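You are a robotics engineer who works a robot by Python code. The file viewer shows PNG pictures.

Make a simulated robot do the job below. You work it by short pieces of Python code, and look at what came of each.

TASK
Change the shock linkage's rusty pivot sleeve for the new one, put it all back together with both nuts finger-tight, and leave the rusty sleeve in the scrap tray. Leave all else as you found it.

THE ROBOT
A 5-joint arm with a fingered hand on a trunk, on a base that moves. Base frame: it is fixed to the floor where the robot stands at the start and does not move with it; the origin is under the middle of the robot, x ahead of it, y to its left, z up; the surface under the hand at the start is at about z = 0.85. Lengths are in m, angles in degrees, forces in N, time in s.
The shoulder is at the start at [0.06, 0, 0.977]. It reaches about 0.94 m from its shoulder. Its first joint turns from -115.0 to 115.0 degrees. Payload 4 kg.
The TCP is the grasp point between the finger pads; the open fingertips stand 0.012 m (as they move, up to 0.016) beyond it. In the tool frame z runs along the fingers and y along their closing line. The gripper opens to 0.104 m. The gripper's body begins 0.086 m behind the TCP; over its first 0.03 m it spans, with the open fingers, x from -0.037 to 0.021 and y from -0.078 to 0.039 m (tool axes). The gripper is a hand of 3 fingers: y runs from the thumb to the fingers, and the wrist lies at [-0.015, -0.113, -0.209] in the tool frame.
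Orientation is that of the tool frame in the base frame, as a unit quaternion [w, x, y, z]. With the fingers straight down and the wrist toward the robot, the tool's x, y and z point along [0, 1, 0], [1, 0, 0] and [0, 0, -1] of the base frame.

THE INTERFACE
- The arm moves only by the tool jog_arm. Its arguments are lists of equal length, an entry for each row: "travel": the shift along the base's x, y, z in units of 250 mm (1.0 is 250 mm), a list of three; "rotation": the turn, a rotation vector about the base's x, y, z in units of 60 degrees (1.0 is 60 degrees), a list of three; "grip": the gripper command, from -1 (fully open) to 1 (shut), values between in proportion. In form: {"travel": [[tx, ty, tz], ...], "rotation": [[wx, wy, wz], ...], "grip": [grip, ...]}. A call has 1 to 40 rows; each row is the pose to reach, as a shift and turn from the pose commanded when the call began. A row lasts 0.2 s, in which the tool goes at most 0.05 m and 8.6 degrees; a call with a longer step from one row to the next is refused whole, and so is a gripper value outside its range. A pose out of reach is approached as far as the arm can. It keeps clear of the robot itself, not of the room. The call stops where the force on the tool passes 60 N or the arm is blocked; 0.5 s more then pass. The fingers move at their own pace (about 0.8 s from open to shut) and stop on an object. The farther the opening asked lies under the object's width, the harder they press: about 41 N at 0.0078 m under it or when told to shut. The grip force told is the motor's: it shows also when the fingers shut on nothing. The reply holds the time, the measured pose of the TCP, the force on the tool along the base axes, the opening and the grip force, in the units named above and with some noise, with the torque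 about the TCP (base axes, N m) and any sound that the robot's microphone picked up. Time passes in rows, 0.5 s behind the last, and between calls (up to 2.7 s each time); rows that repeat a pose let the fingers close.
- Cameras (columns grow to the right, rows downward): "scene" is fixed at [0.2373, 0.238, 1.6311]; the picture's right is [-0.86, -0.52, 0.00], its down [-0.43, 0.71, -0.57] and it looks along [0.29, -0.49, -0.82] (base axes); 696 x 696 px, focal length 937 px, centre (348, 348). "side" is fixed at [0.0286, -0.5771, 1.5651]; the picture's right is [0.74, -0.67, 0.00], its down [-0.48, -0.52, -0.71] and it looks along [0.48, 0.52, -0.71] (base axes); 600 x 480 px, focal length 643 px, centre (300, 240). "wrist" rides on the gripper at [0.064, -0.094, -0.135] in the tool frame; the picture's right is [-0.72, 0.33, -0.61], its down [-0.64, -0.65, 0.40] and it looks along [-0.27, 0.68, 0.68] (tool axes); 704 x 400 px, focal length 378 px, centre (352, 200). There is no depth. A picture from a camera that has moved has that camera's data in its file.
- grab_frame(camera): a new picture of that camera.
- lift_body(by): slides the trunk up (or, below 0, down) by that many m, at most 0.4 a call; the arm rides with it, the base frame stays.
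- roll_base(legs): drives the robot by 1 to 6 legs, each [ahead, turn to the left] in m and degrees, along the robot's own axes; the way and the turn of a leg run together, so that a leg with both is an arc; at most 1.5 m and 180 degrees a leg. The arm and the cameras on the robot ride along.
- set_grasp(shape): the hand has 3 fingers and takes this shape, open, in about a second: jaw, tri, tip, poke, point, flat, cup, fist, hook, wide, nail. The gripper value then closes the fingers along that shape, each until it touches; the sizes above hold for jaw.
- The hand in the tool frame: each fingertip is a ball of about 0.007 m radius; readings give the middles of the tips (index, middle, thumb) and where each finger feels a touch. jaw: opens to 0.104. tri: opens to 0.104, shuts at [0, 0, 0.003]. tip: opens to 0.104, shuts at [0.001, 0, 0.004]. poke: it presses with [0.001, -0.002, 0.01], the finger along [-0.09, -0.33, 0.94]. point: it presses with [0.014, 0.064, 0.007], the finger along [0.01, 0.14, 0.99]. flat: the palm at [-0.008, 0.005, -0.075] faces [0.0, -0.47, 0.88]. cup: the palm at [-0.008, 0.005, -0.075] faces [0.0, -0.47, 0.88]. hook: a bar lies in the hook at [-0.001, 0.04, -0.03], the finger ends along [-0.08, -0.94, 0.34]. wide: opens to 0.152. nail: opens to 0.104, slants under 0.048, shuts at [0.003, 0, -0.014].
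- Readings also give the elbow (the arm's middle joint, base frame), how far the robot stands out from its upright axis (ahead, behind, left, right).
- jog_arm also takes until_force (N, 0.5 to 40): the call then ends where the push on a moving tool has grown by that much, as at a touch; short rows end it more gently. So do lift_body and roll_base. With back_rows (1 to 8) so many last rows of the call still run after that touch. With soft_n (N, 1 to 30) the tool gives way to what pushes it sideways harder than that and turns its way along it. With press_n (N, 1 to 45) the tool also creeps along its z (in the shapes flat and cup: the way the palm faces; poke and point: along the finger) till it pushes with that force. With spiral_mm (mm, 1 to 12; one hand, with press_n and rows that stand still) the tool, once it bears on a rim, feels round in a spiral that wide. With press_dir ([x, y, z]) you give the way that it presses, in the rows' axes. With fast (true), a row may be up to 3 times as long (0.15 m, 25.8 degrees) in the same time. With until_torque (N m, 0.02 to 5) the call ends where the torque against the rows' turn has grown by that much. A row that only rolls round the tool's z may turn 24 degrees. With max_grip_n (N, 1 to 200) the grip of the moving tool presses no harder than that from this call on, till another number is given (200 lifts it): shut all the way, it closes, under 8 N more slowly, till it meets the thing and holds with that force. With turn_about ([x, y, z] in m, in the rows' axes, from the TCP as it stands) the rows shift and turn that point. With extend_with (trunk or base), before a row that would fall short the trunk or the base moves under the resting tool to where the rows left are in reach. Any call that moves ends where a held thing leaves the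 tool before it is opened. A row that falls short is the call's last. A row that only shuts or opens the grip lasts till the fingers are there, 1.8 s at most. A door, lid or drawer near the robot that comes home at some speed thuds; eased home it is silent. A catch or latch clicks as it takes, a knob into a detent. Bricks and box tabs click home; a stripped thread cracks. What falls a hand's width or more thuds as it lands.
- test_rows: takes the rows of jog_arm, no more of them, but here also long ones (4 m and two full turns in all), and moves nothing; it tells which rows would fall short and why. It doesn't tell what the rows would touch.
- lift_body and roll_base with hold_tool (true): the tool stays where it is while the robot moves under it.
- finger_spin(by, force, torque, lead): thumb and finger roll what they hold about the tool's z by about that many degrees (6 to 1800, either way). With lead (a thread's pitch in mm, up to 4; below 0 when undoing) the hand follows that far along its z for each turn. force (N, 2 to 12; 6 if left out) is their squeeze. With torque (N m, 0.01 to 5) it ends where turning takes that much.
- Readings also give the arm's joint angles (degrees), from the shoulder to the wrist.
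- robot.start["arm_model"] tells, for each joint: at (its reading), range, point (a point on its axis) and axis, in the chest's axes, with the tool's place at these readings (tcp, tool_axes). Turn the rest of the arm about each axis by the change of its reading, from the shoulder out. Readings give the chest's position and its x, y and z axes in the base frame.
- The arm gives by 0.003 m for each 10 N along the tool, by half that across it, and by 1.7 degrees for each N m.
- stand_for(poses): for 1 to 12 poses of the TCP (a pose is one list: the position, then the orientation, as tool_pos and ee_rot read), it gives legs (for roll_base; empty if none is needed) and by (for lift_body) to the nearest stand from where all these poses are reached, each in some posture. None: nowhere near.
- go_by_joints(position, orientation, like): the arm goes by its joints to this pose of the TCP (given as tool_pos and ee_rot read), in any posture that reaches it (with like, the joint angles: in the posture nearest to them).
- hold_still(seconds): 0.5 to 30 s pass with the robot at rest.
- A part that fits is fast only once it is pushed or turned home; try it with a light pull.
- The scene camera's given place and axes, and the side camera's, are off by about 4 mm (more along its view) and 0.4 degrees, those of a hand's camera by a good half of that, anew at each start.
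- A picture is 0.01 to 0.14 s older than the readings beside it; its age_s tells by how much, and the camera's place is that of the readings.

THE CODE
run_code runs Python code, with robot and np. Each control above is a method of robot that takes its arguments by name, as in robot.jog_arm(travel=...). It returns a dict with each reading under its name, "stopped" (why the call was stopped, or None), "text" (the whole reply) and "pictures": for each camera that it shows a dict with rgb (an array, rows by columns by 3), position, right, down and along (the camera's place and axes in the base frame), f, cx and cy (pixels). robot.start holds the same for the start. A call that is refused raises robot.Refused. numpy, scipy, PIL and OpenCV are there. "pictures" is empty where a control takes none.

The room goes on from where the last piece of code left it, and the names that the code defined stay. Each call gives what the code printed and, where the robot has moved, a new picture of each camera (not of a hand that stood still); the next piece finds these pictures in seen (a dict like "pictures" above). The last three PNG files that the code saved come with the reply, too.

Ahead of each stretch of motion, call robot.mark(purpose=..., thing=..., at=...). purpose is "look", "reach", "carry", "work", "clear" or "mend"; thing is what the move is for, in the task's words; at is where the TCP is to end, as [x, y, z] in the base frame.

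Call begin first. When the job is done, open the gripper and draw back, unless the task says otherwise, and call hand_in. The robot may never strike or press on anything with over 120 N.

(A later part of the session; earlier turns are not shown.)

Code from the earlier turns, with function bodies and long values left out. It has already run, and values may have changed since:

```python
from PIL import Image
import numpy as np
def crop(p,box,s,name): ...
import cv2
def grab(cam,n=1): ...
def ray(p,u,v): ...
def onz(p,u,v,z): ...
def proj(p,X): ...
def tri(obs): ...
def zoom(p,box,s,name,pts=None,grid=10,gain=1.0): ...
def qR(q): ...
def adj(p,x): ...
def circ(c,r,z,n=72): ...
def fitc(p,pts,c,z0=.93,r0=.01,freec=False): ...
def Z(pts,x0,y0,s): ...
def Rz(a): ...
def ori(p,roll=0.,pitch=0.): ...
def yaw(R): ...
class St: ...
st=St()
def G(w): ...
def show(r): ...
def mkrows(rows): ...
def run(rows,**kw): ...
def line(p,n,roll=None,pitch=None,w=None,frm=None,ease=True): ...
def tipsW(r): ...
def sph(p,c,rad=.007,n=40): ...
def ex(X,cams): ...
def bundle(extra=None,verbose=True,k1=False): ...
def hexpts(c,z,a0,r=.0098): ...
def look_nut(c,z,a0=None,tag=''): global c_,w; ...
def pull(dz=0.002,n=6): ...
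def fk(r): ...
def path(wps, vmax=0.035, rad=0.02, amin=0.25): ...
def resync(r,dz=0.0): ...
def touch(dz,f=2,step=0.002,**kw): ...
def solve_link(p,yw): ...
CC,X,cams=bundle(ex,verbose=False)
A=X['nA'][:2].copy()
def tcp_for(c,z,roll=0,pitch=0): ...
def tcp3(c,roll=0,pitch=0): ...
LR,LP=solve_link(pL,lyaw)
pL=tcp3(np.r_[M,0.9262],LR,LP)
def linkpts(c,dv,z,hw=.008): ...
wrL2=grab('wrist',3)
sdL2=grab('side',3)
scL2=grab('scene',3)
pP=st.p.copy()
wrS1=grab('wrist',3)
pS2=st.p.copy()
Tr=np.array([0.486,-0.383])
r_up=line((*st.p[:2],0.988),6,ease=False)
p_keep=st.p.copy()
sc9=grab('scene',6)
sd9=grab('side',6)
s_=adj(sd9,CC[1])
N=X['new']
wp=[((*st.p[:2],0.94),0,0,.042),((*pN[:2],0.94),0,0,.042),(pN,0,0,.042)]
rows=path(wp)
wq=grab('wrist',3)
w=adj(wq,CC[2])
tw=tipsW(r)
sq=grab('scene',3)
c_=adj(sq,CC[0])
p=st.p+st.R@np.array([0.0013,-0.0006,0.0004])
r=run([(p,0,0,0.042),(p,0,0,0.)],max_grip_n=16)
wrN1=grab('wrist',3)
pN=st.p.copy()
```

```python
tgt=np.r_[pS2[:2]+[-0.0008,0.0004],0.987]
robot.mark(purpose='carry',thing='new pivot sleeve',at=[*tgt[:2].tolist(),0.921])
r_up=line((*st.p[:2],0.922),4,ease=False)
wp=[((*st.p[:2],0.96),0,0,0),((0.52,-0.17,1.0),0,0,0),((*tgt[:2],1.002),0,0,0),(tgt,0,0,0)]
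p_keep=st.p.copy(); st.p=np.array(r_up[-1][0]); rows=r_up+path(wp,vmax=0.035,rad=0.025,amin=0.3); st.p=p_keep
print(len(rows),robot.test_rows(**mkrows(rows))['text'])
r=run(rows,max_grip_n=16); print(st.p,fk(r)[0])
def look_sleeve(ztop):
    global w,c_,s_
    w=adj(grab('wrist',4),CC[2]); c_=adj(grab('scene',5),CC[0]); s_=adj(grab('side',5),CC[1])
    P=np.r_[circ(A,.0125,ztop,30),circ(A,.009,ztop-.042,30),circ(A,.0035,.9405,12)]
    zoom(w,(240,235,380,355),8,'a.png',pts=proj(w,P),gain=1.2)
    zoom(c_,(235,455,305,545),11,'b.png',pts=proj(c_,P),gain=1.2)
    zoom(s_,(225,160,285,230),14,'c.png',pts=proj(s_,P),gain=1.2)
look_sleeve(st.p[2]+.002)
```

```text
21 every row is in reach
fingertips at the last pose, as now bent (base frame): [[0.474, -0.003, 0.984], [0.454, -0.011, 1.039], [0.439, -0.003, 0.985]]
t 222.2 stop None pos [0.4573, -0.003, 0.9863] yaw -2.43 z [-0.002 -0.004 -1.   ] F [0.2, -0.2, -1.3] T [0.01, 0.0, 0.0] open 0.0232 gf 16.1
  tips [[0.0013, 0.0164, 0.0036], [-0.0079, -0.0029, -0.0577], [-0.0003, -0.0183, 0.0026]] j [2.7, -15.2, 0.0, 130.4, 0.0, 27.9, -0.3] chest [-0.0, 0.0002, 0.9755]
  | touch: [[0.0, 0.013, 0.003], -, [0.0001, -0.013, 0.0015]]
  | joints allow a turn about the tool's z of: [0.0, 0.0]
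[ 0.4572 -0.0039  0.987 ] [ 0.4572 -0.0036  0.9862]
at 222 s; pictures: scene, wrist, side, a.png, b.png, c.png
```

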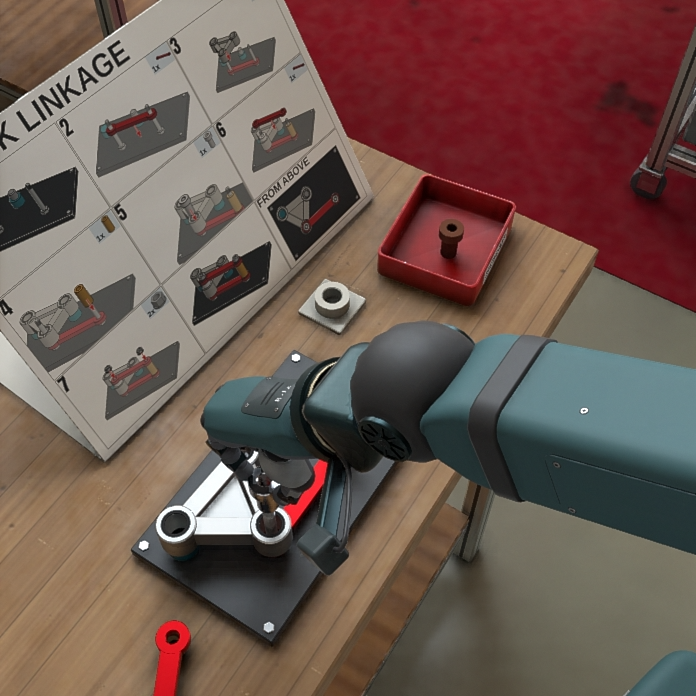

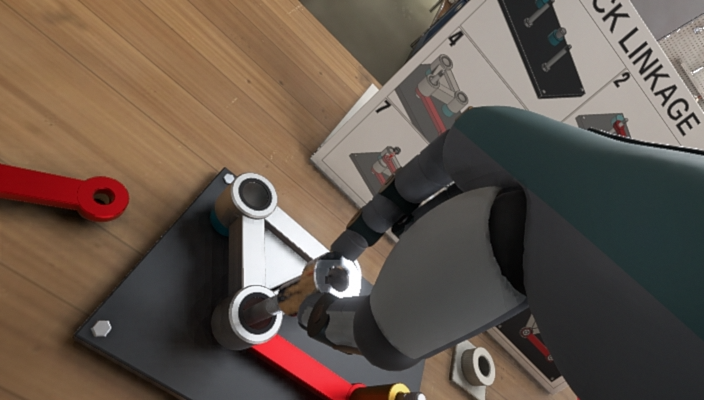

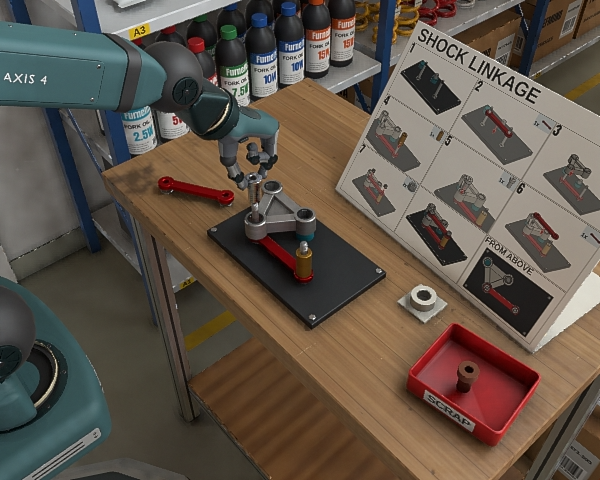

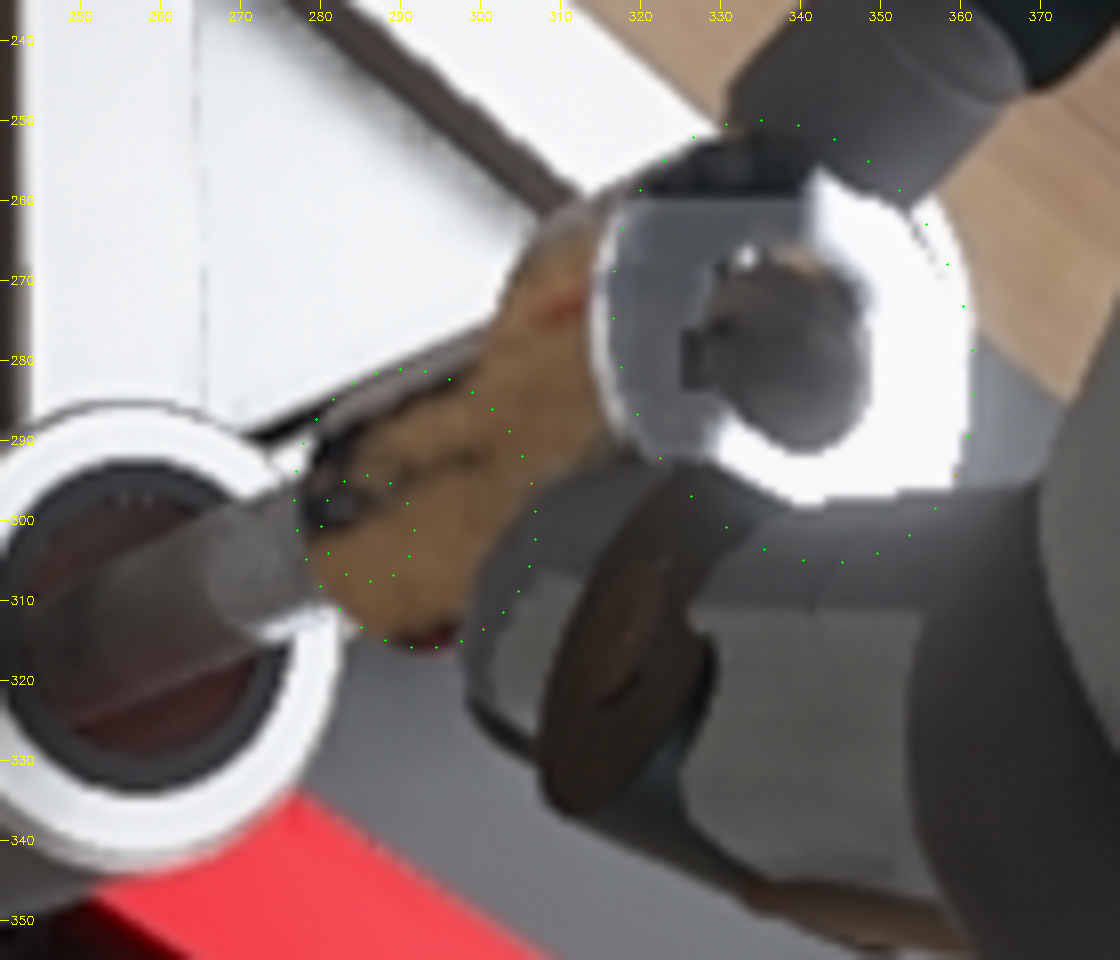

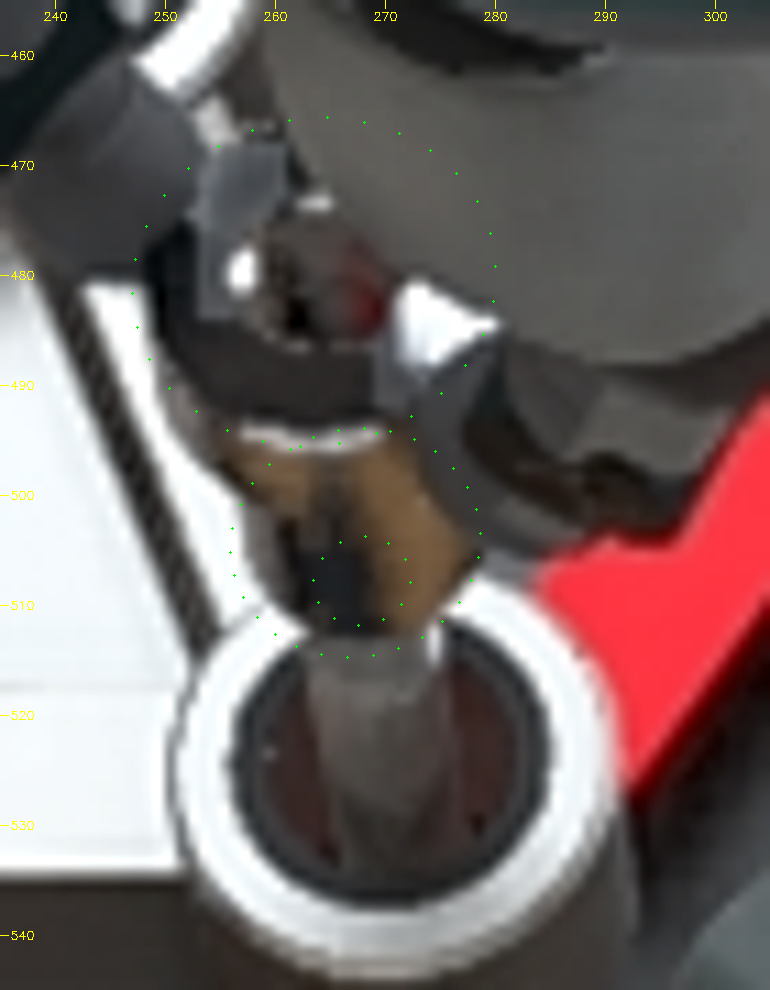

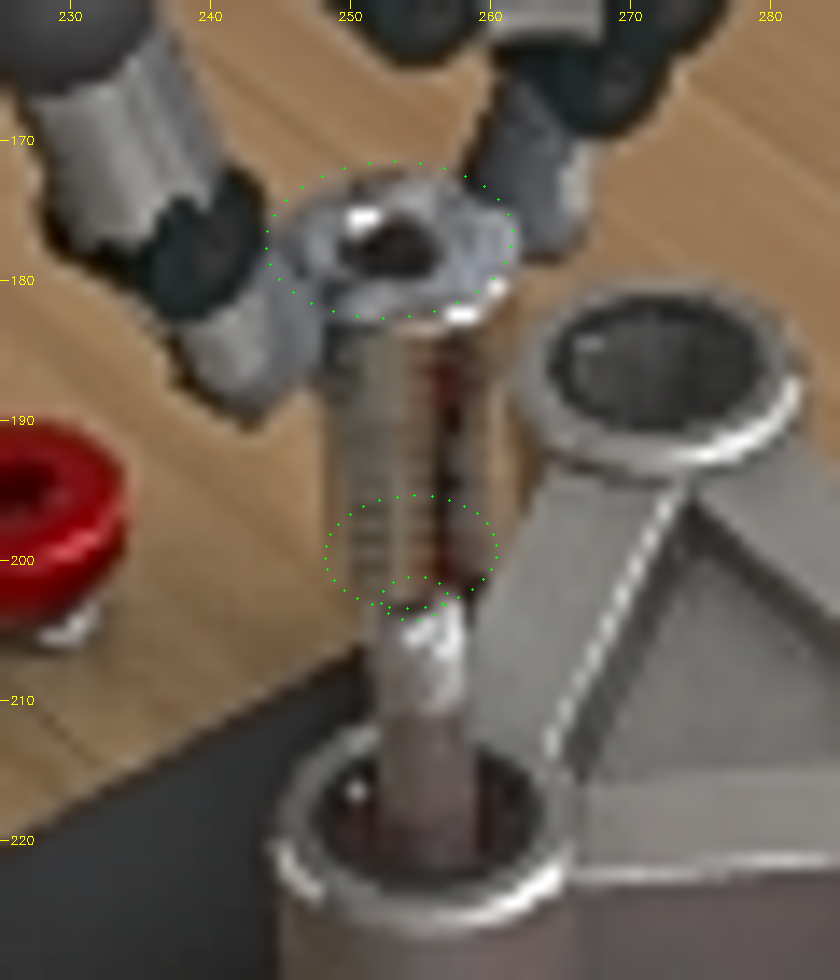

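```python
robot.mark(purpose='carry',thing='new pivot sleeve',at=[*st.p[:2].tolist(),0.920])
p1=st.p+[0.0004,0,-0.004]
rows=[(p1,0,0,0)]+[((p1[0],p1[1],z),0,0,0) for z in np.arange(p1[2]-.005,0.925,-.005)]+[((p1[0],p1[1],z),0,0,0) for z in (.924,.922,.920,.918,.916)]
r=run(rows,until_force=5,max_grip_n=16)
if r['stopped']: resync(r)
look_sleeve(st.p[2]+.002)
```

```text
t 226.3 stop stopped in row 17: the force on the tool changed by as much as was asked; the commanded pose now lies on the row's line, as far along as the tool got pos [0.458, -0.0041, 0.9194] yaw -2.43 z [-0.002 -0.004 -1.   ] F [0.5, 0.9, 1.6] T [-0.02, -0.06, 0.03] open 0.0225 gf 15.8
  tips [[0.0013, 0.0164, 0.0036], [-0.0079, -0.0029, -0.0577], [0.0016, -0.0178, 0.0025]] j [2.7, -9.4, 0.0, 137.3, 0.0, 15.2, -0.3] chest [-0.0001, 0.0002, 0.9755]
  | touch: [[-0.0004, 0.0135, 0.002], -, [0.0009, -0.0132, 0.0019]]
  | joints allow a turn about the tool's z of: [0.0, 0.0]
  | stopped in row 17: the force on the tool changed by as much as was asked; the commanded pose now lies on the row's line, as far along as the tool got
  resync [ 0.4577 -0.0037  0.9192]
at 226 s; pictures: scene, wrist, side, a.png, b.png, c.png
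```

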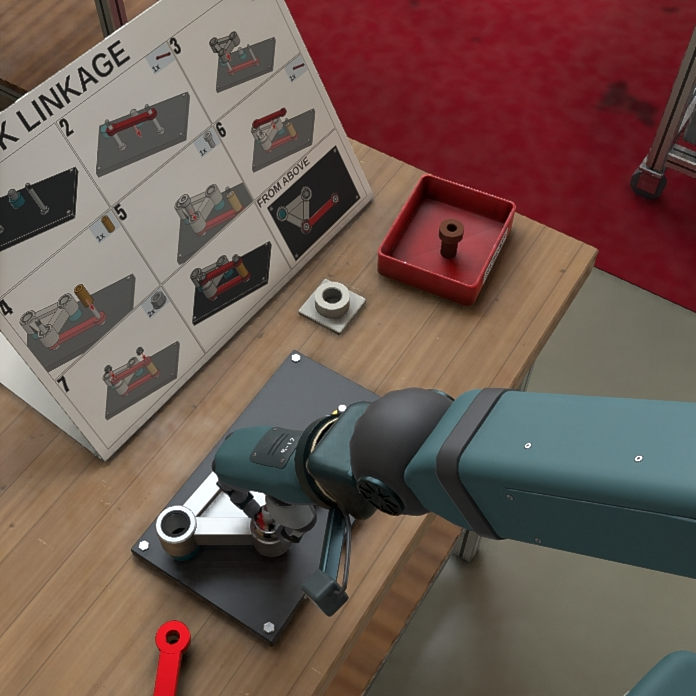

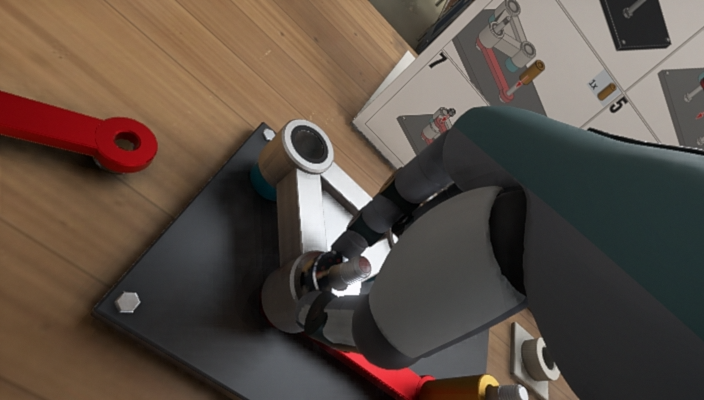

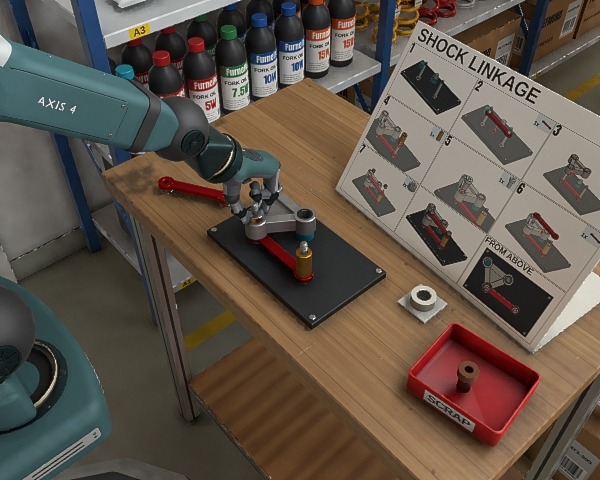

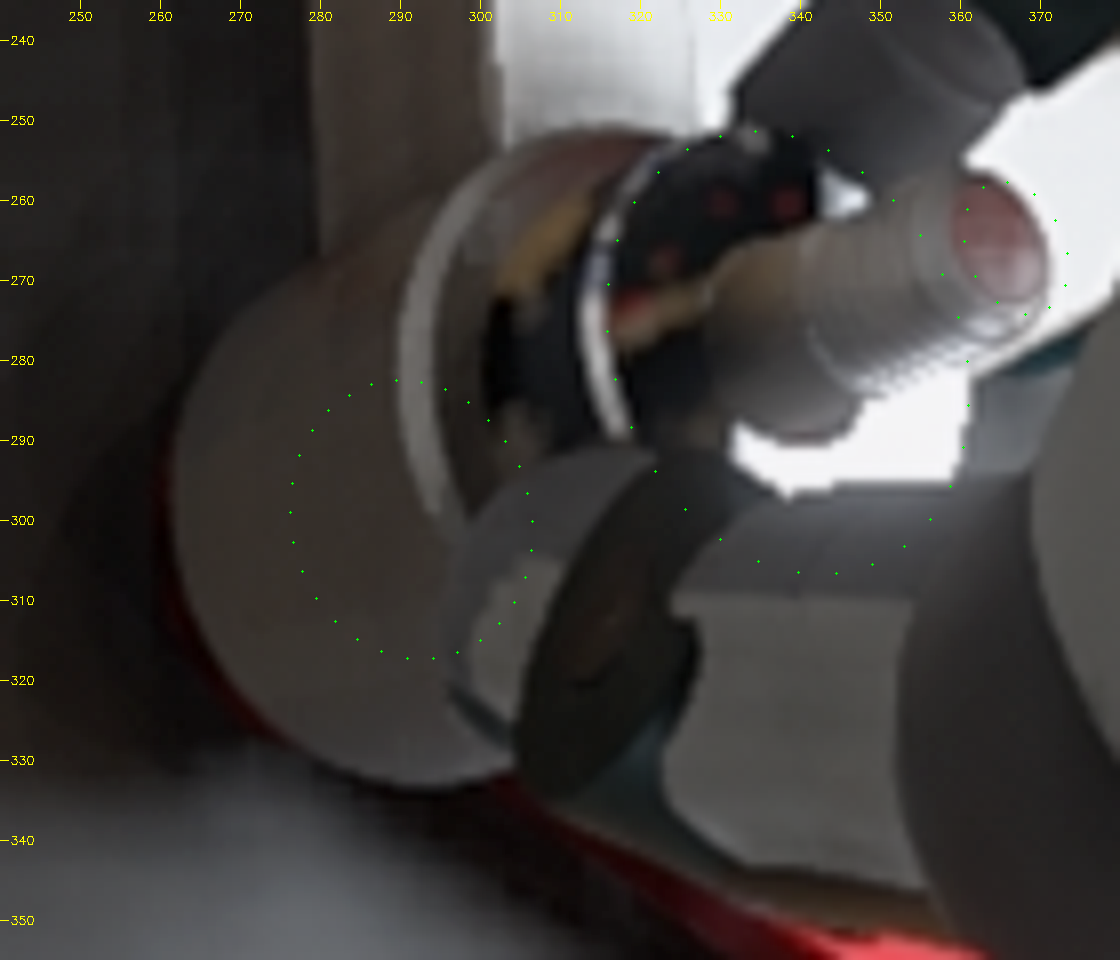

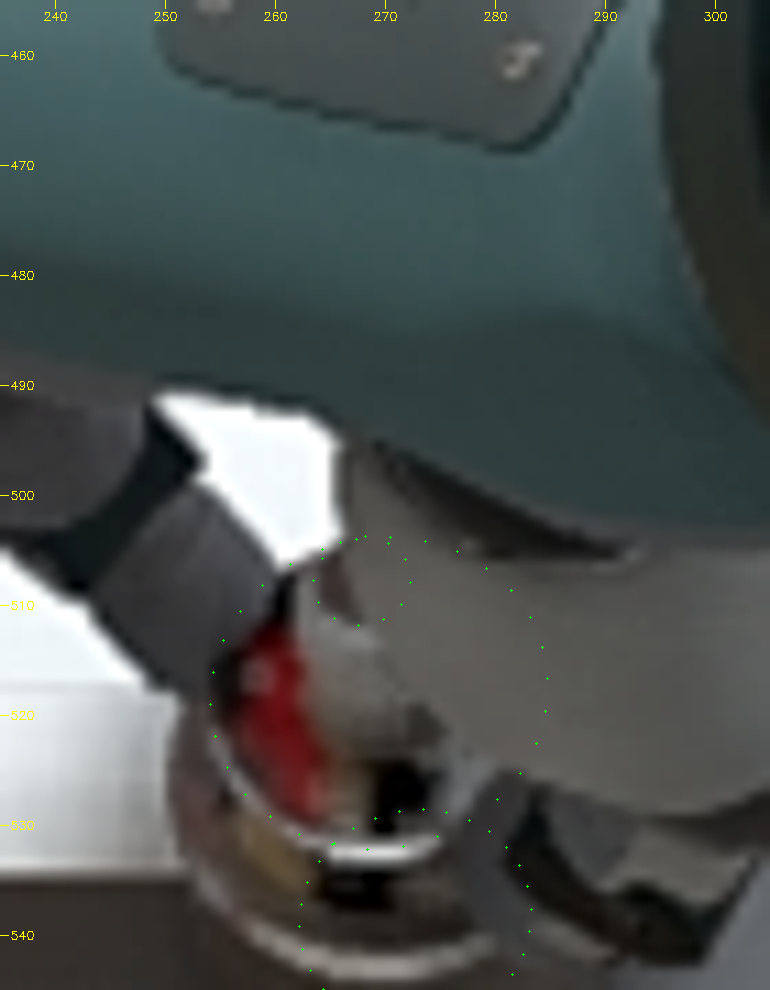

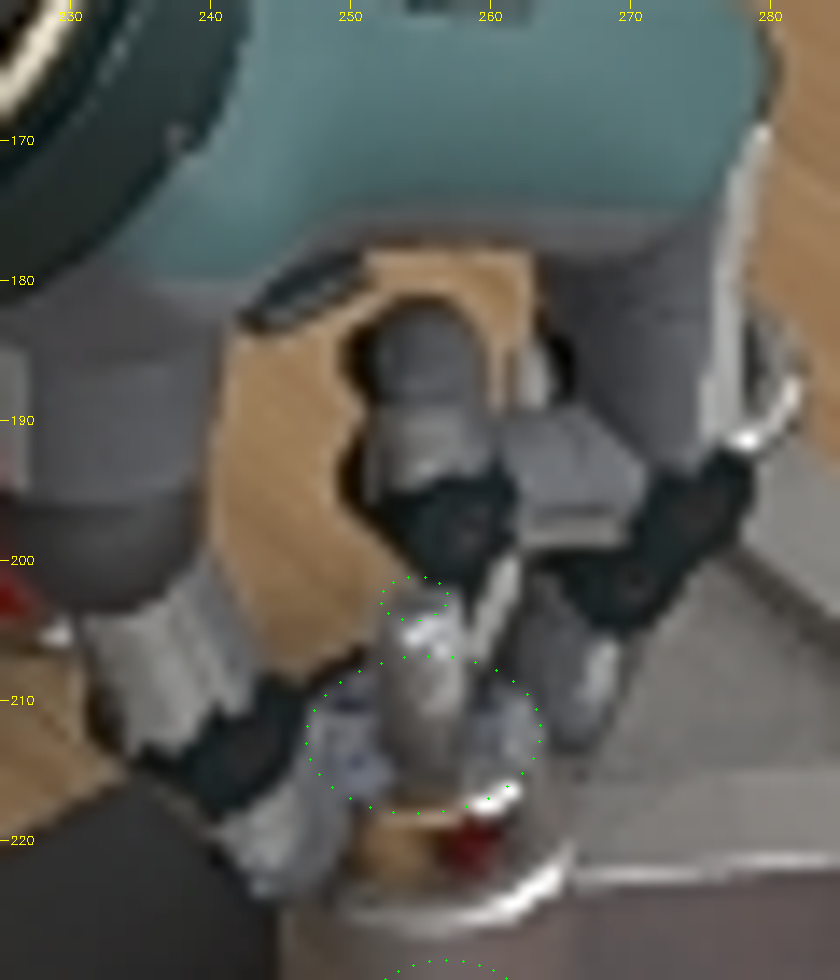

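```python
pG=pP+[0,0,-0.0004]
robot.mark(purpose='clear',thing='new pivot sleeve',at=[*st.p[:2].tolist(),0.96])
r=run([(st.p,0,0,0.042)])
robot.mark(purpose='reach',thing='top link',at=pG.tolist())
wp=[((*st.p[:2],0.975),0,0,.042),((0.456,0.11,0.96),LR*.7,LP*.7,.036),((*pG[:2],0.915),LR,LP,.034),(pG,LR,LP,.034)]
rows=path(wp); print(len(rows),robot.test_rows(**mkrows(rows))['text'])
r=run(rows); print(st.p,fk(r)[0])
wrG0=grab('wrist',3)
def redmask(p):
    a=p['rgb'].astype(float); return np.clip(((a[...,0]+3)/(a[...,1]+a[...,2]+10)-1.0)/0.8,0,1)
def overlay(p,q,box,s,name):
    m=redmask(q); x0,y0,x1,y1=box
    zoom(p,box,s,name,gain=1.3,grid=20); im=np.array(Image.open(name))
    mm=cv2.resize(m[y0:y1,x0:x1].astype(np.float32),(im.shape[1],im.shape[0]),interpolation=cv2.INTER_CUBIC)>.5
    cs,_=cv2.findContours(mm.astype(np.uint8),cv2.RETR_LIST,cv2.CHAIN_APPROX_NONE); cv2.drawContours(im,cs,-1,(0,255,0),1); Image.fromarray(im).save(name)
overlay(wrG0,wrL2,(180,140,450,400),4,'a.png')
c_=adj(grab('scene',5),CC[0]); s_=adj(grab('side',5),CC[1])
zoom(c_,(240,490,305,565),12,'b.png',pts=np.r_[proj(c_,circ(A,.0125,.922,40))],gain=1.3)
zoom(s_,(235,190,285,250),15,'c.png',pts=np.r_[proj(s_,circ(A,.0125,.922,40))],gain=1.3)
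```

```text
t 227.5 stop None pos [0.458, -0.0041, 0.9191] yaw -2.43 z [-0.002 -0.004 -1.   ] F [-0.1, 0.7, -0.2] T [0.01, 0.05, 0.01] open 0.043 gf 0.1
  tips [[0.0003, 0.028, 0.0037], [-0.009, -0.004, -0.0491], [-0.0004, -0.0291, 0.0026]] j [2.7, -9.4, 0.0, 137.3, 0.0, 15.1, -0.3] chest [-0.0001, 0.0002, 0.9755]
  | mean force: [0.19, 0.17, 0.63]
  | joints allow a turn about the tool's z of: [0.0, 0.0]
15 every row is in reach
fingertips at the last pose, as now bent (base frame): [[0.481, 0.168, 0.866], [0.454, 0.15, 0.92], [0.43, 0.141, 0.867]]
t 230.8 stop None pos [0.4563, 0.1551, 0.8703] yaw 28.69 z [ 0.05  -0.099 -0.994] F [0.2, 0.6, 0.0] T [-0.01, 0.01, -0.01] open 0.0347 gf 0.0
  tips [[0.0005, 0.0239, 0.0036], [-0.0089, -0.004, -0.0475], [-0.0002, -0.0254, 0.0033]] j [-20.2, 1.2, 0.0, 136.1, 0.0, 5.4, -10.6] chest [-0.0001, 0.0002, 0.9755]
  | joints allow a turn about the tool's z of: [0.0, 0.0]
[0.4558 0.1548 0.8703] [0.4562 0.1548 0.8689]
at 231 s; pictures: scene, wrist, side, a.png, b.png, c.png
```

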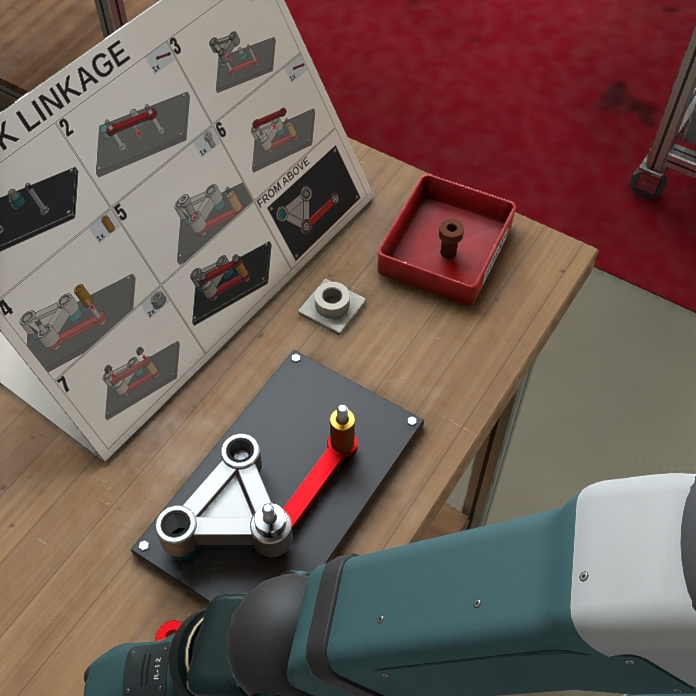

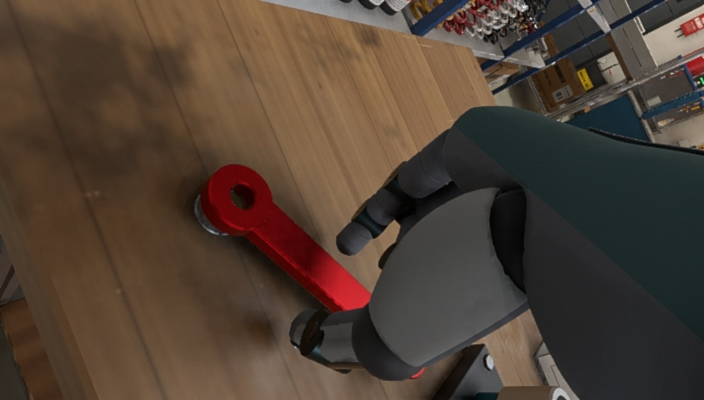

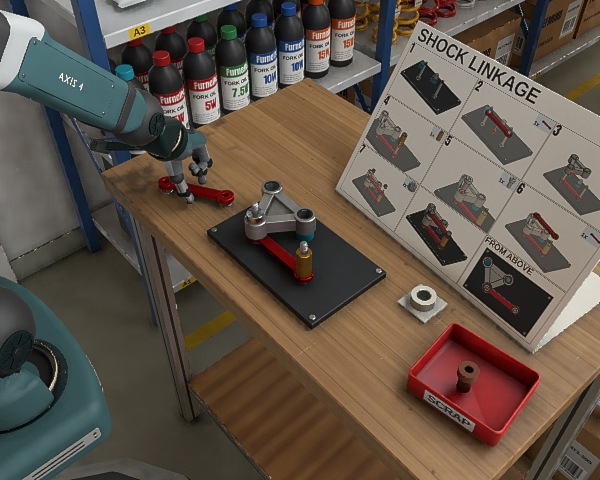

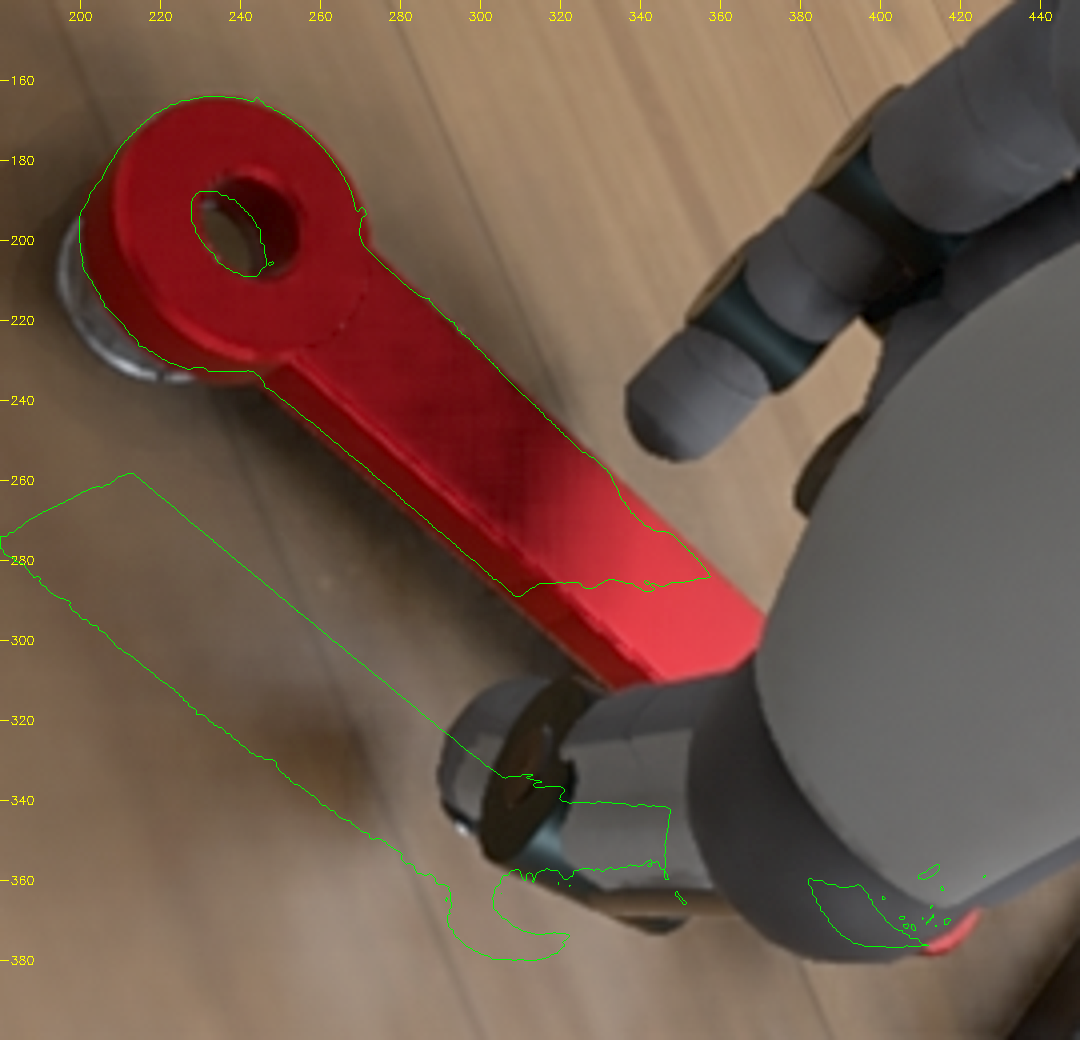

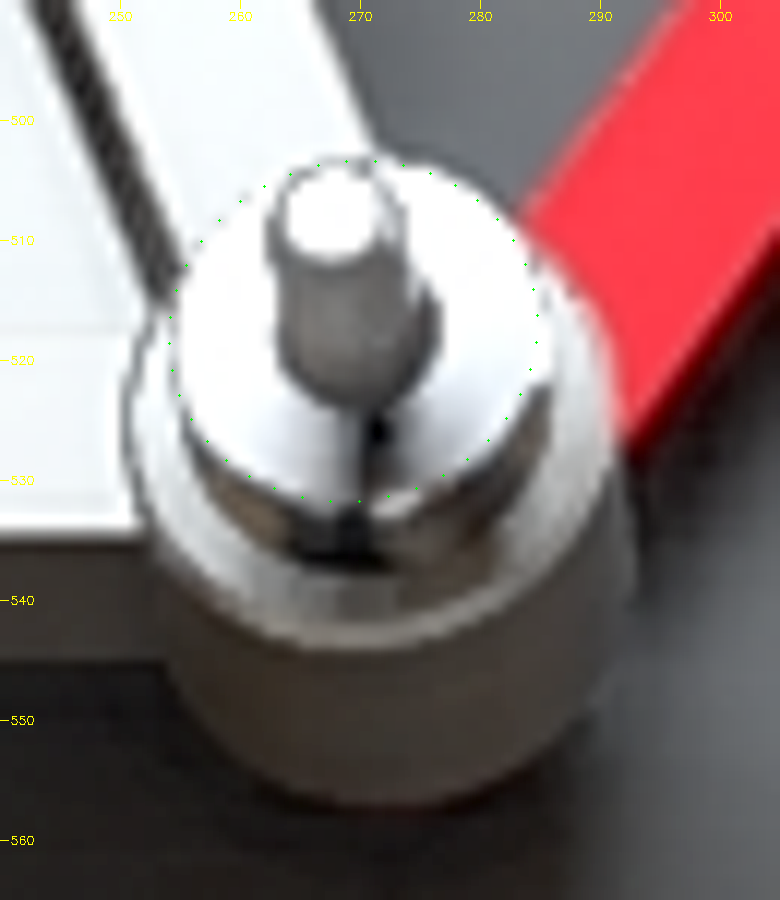

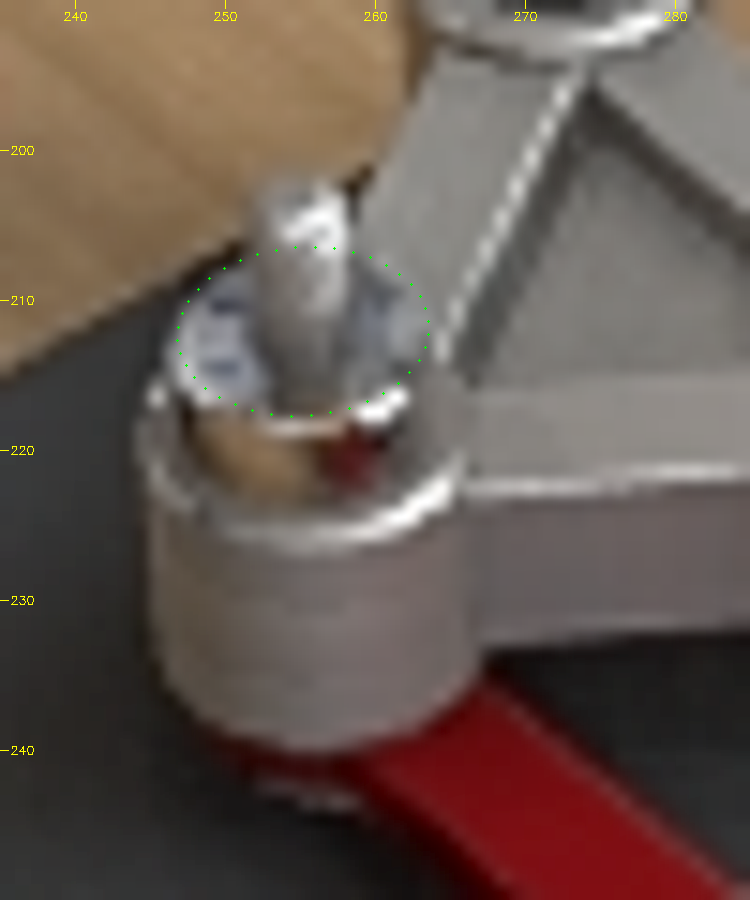

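```python
robot.mark(purpose='reach',thing='top link',at=st.p.tolist())
r=run([(st.p,LR,LP,0.)],max_grip_n=14)
tg=pL+[0,0.0003,0.024]
robot.mark(purpose='carry',thing='top link',at=pL.tolist())
wp=[((*st.p[:2],0.925),LR,LP,0),((0.456,0.125,0.978),LR,LP,0),((*tg[:2],0.975),LR,LP,0),(tg,LR,LP,0)]
rows=path(wp,vmax=0.03); print(len(rows),robot.test_rows(**mkrows(rows))['text'])
r=run(rows,max_grip_n=14); print(st.p,fk(r)[0])
wrH=grab('wrist',4); sdH=grab('side',5); scH=grab('scene',5)
def pair(p,q,box,s,name):
    zoom(p,box,s,'t1.png',gain=1.2); zoom(q,box,s,'t2.png',gain=1.2)
    Image.fromarray(np.hstack([np.array(Image.open('t1.png')),np.array(Image.open('t2.png'))])).save(name)
    import os; os.remove('t1.png'); os.remove('t2.png')
overlay(wrH,wrL2,(150,140,450,400),4,'a.png')
pair(sdH,sdL2,(280,215,330,275),12,'b.png')
pair(scH,scL2,(240,475,300,545),10,'c.png')
```

```text
t 232.5 stop None pos [0.4564, 0.1551, 0.8705] yaw 28.69 z [ 0.05  -0.099 -0.994] F [0.0, 0.3, -0.7] T [-0.02, 0.01, -0.03] open 0.0135 gf 14.2
  tips [[0.0013, 0.0114, 0.0042], [-0.0095, -0.0041, -0.0524], [-0.0001, -0.0148, 0.0033]] j [-20.2, 1.2, 0.0, 136.1, 0.0, 5.4, -10.6] chest [-0.0, 0.0002, 0.9755]
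  | mean force: [-0.04, -0.09, -0.03]
  | touch: [[0.0015, 0.0064, 0.0037], -, [0.0005, -0.0093, 0.0033]]
  | joints allow a turn about the tool's z of: [0.0, 0.0]
20 every row is in reach
fingertips at the last pose, as now bent (base frame): [[0.469, -0.058, 0.949], [0.453, -0.062, 1.006], [0.442, -0.059, 0.95]]
t 237.0 stop None pos [0.4555, -0.0574, 0.9542] yaw -1.29 z [ 0.    -0.112 -0.994] F [-0.5, 0.6, -0.8] T [0.02, -0.01, -0.01] open 0.0134 gf 14.4
  tips [[0.0013, 0.0114, 0.0042], [-0.0093, -0.0018, -0.0582], [0.0024, -0.0149, 0.0036]] j [9.6, -12.2, 0.0, 133.5, 0.0, 21.1, -10.5] chest [-0.0001, 0.0002, 0.9755]
  | touch: [[0.0005, 0.0081, 0.0045], -, [0.0016, -0.0095, 0.003]]
  | joints allow a turn about the tool's z of: [0.0, 0.0]
[ 0.4568 -0.0588  0.9535] [ 0.457  -0.0584  0.9535]
at 237 s; pictures: scene, wrist, side, a.png, b.png, c.png
```

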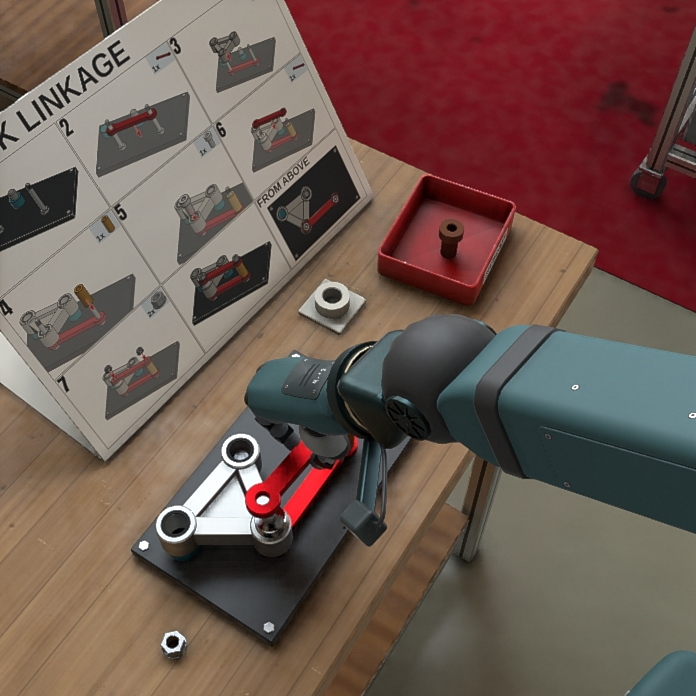

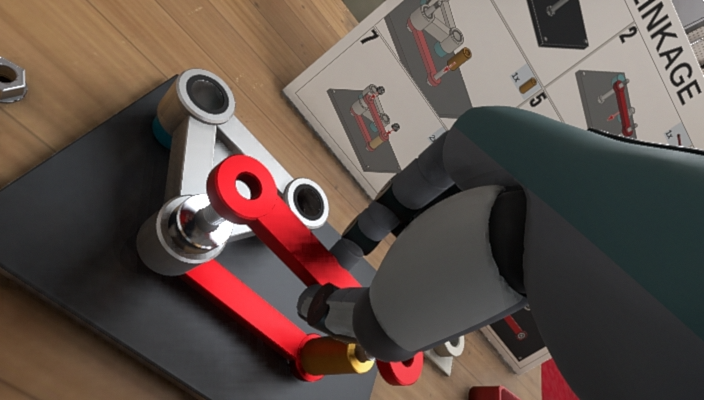

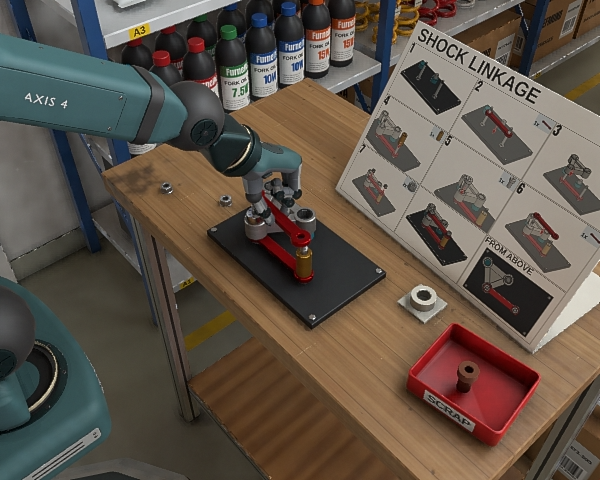

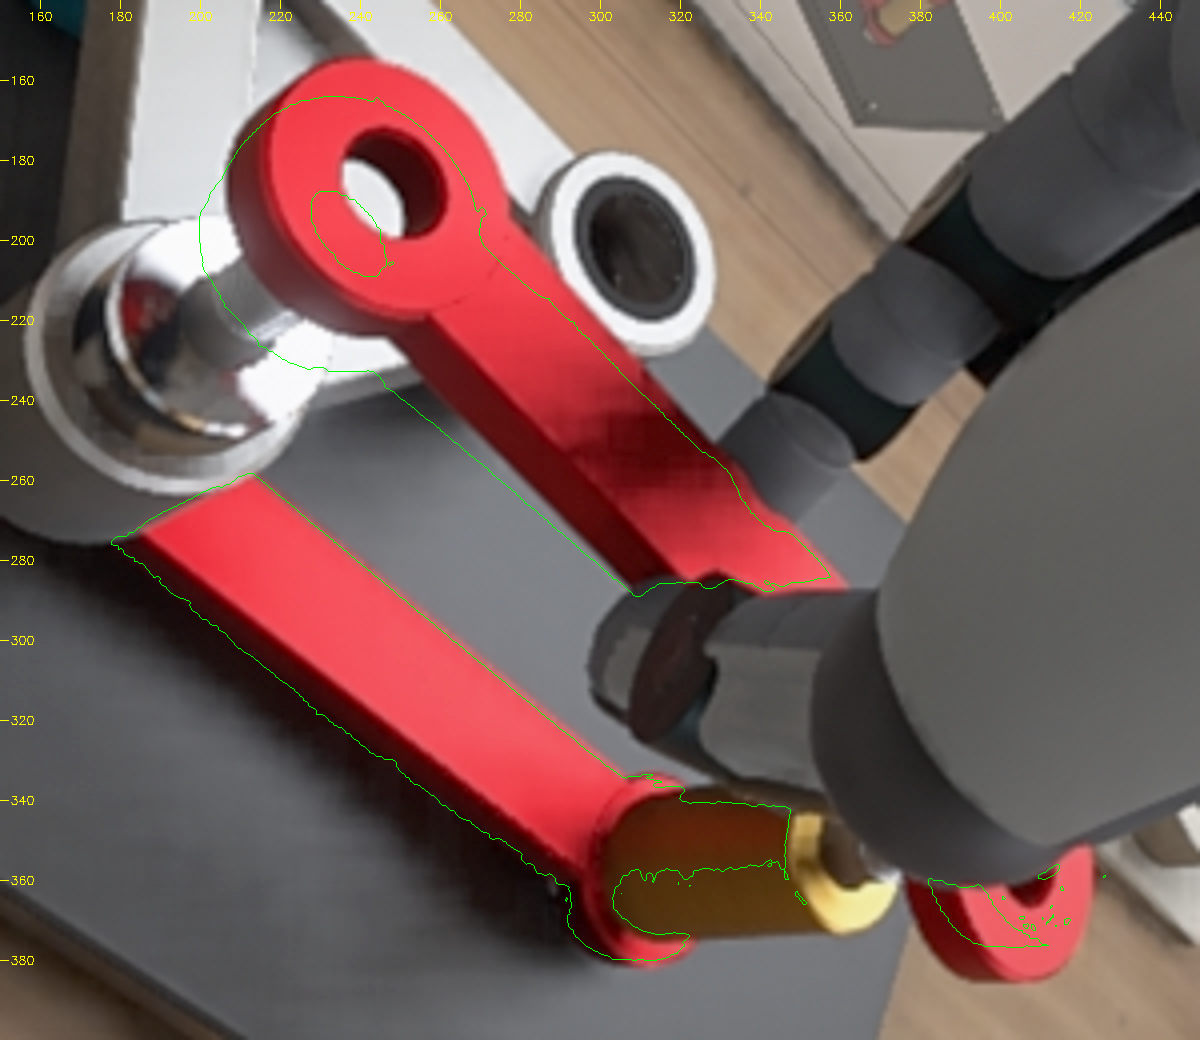

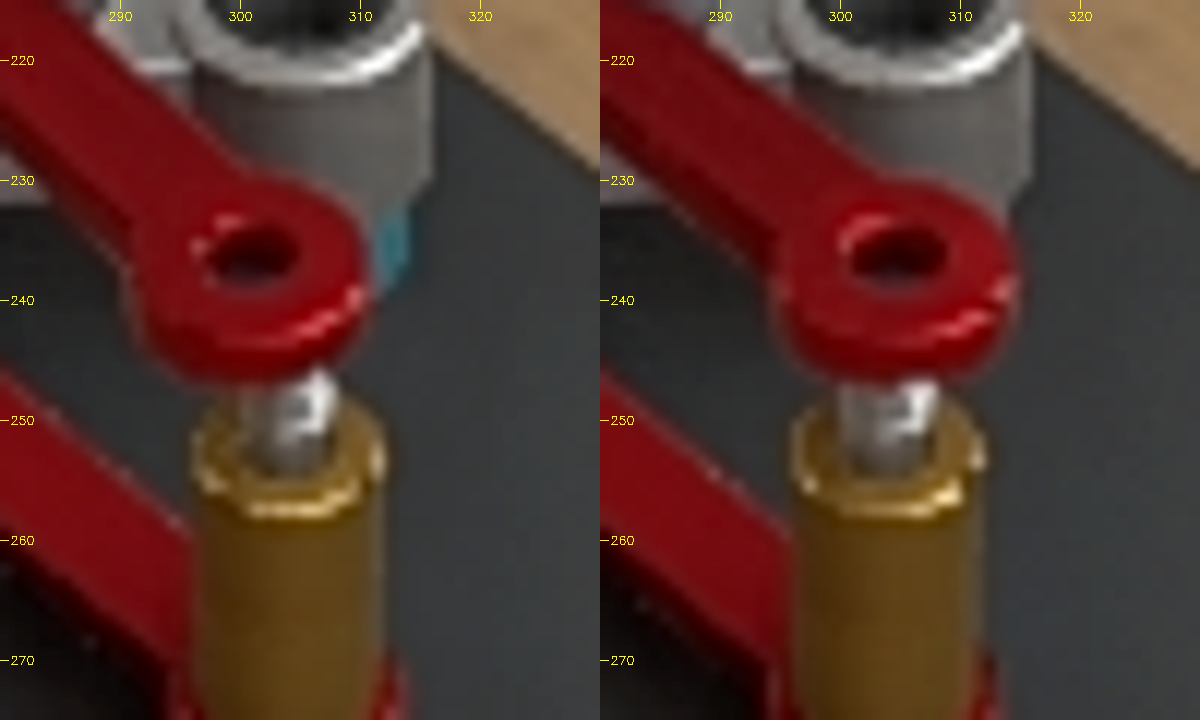

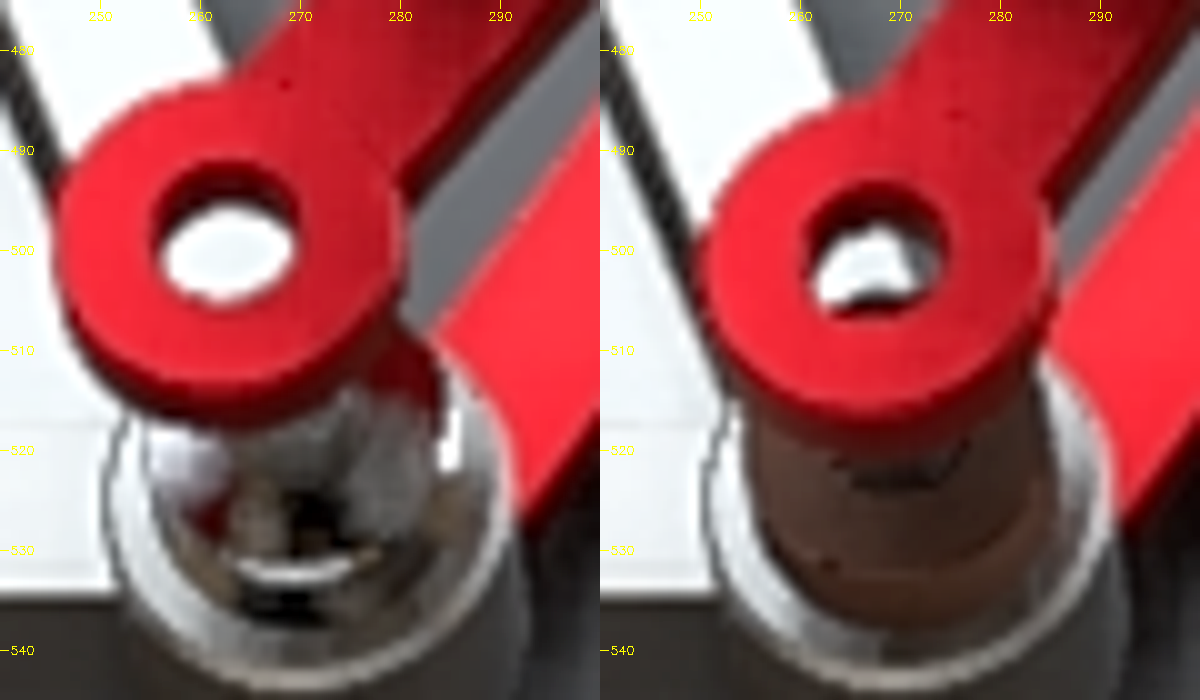

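```python
def ell(p,box,thr,dark=True,chan=None):
    x0,y0,x1,y1=box; a=p['rgb'][y0:y1,x0:x1].astype(np.float32); a=cv2.resize(a,None,fx=8,fy=8,interpolation=cv2.INTER_CUBIC)
    g=a.mean(2) if chan is None else chan(a)
    m=((g<thr) if dark else (g>thr)).astype(np.uint8)
    cs,_=cv2.findContours(m,cv2.RETR_LIST,cv2.CHAIN_APPROX_NONE)
    out=[]
    for c in cs:
        if len(c)<80: continue
        q=c[:,0]
        if q[:,0].min()==0 or q[:,1].min()==0 or q[:,0].max()>=m.shape[1]-1 or q[:,1].max()>=m.shape[0]-1: continue
        (u,v),(a1,a2),an=cv2.fitEllipse(c); out.append((x0+(u+.5)/8,y0+(v+.5)/8,a1/8,a2/8))
    return np.round(sorted(out,key=lambda e:-e[3]),2)
for nm,p in (('ref',wrL2),('now',wrH)):
    print(nm,'r2',ell(p,(290,178,327,224),130)[:1],'r1',ell(p,(182,70,232,120),110)[:1])
zoom(wrH,(220,155,280,215),9,'t1.png');zoom(wrL2,(220,155,280,215),9,'t2.png');zoom(wrH,(370,335,430,395),9,'t3.png');zoom(wrL2,(370,335,430,395),9,'t4.png')
I=[np.array(Image.open(f't{i}.png')) for i in (1,2,3,4)]
import os
for i in (1,2,3,4): os.remove(f't{i}.png')
Image.fromarray(np.vstack([np.hstack(I[:2]),np.hstack(I[2:])])).save('a.png')
pair(sdH,sdL2,(235,180,280,225),13,'b.png')
```

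```text
ref r2 [[308.8  200.29  27.62  38.8 ]] r1 [[206.98  91.57  32.07  48.95]]
now r2 [[308.7  202.17  27.59  38.73]] r1 [[207.52  94.47  31.99  48.62]]
at 237 s; pictures: a.png, b.png
```

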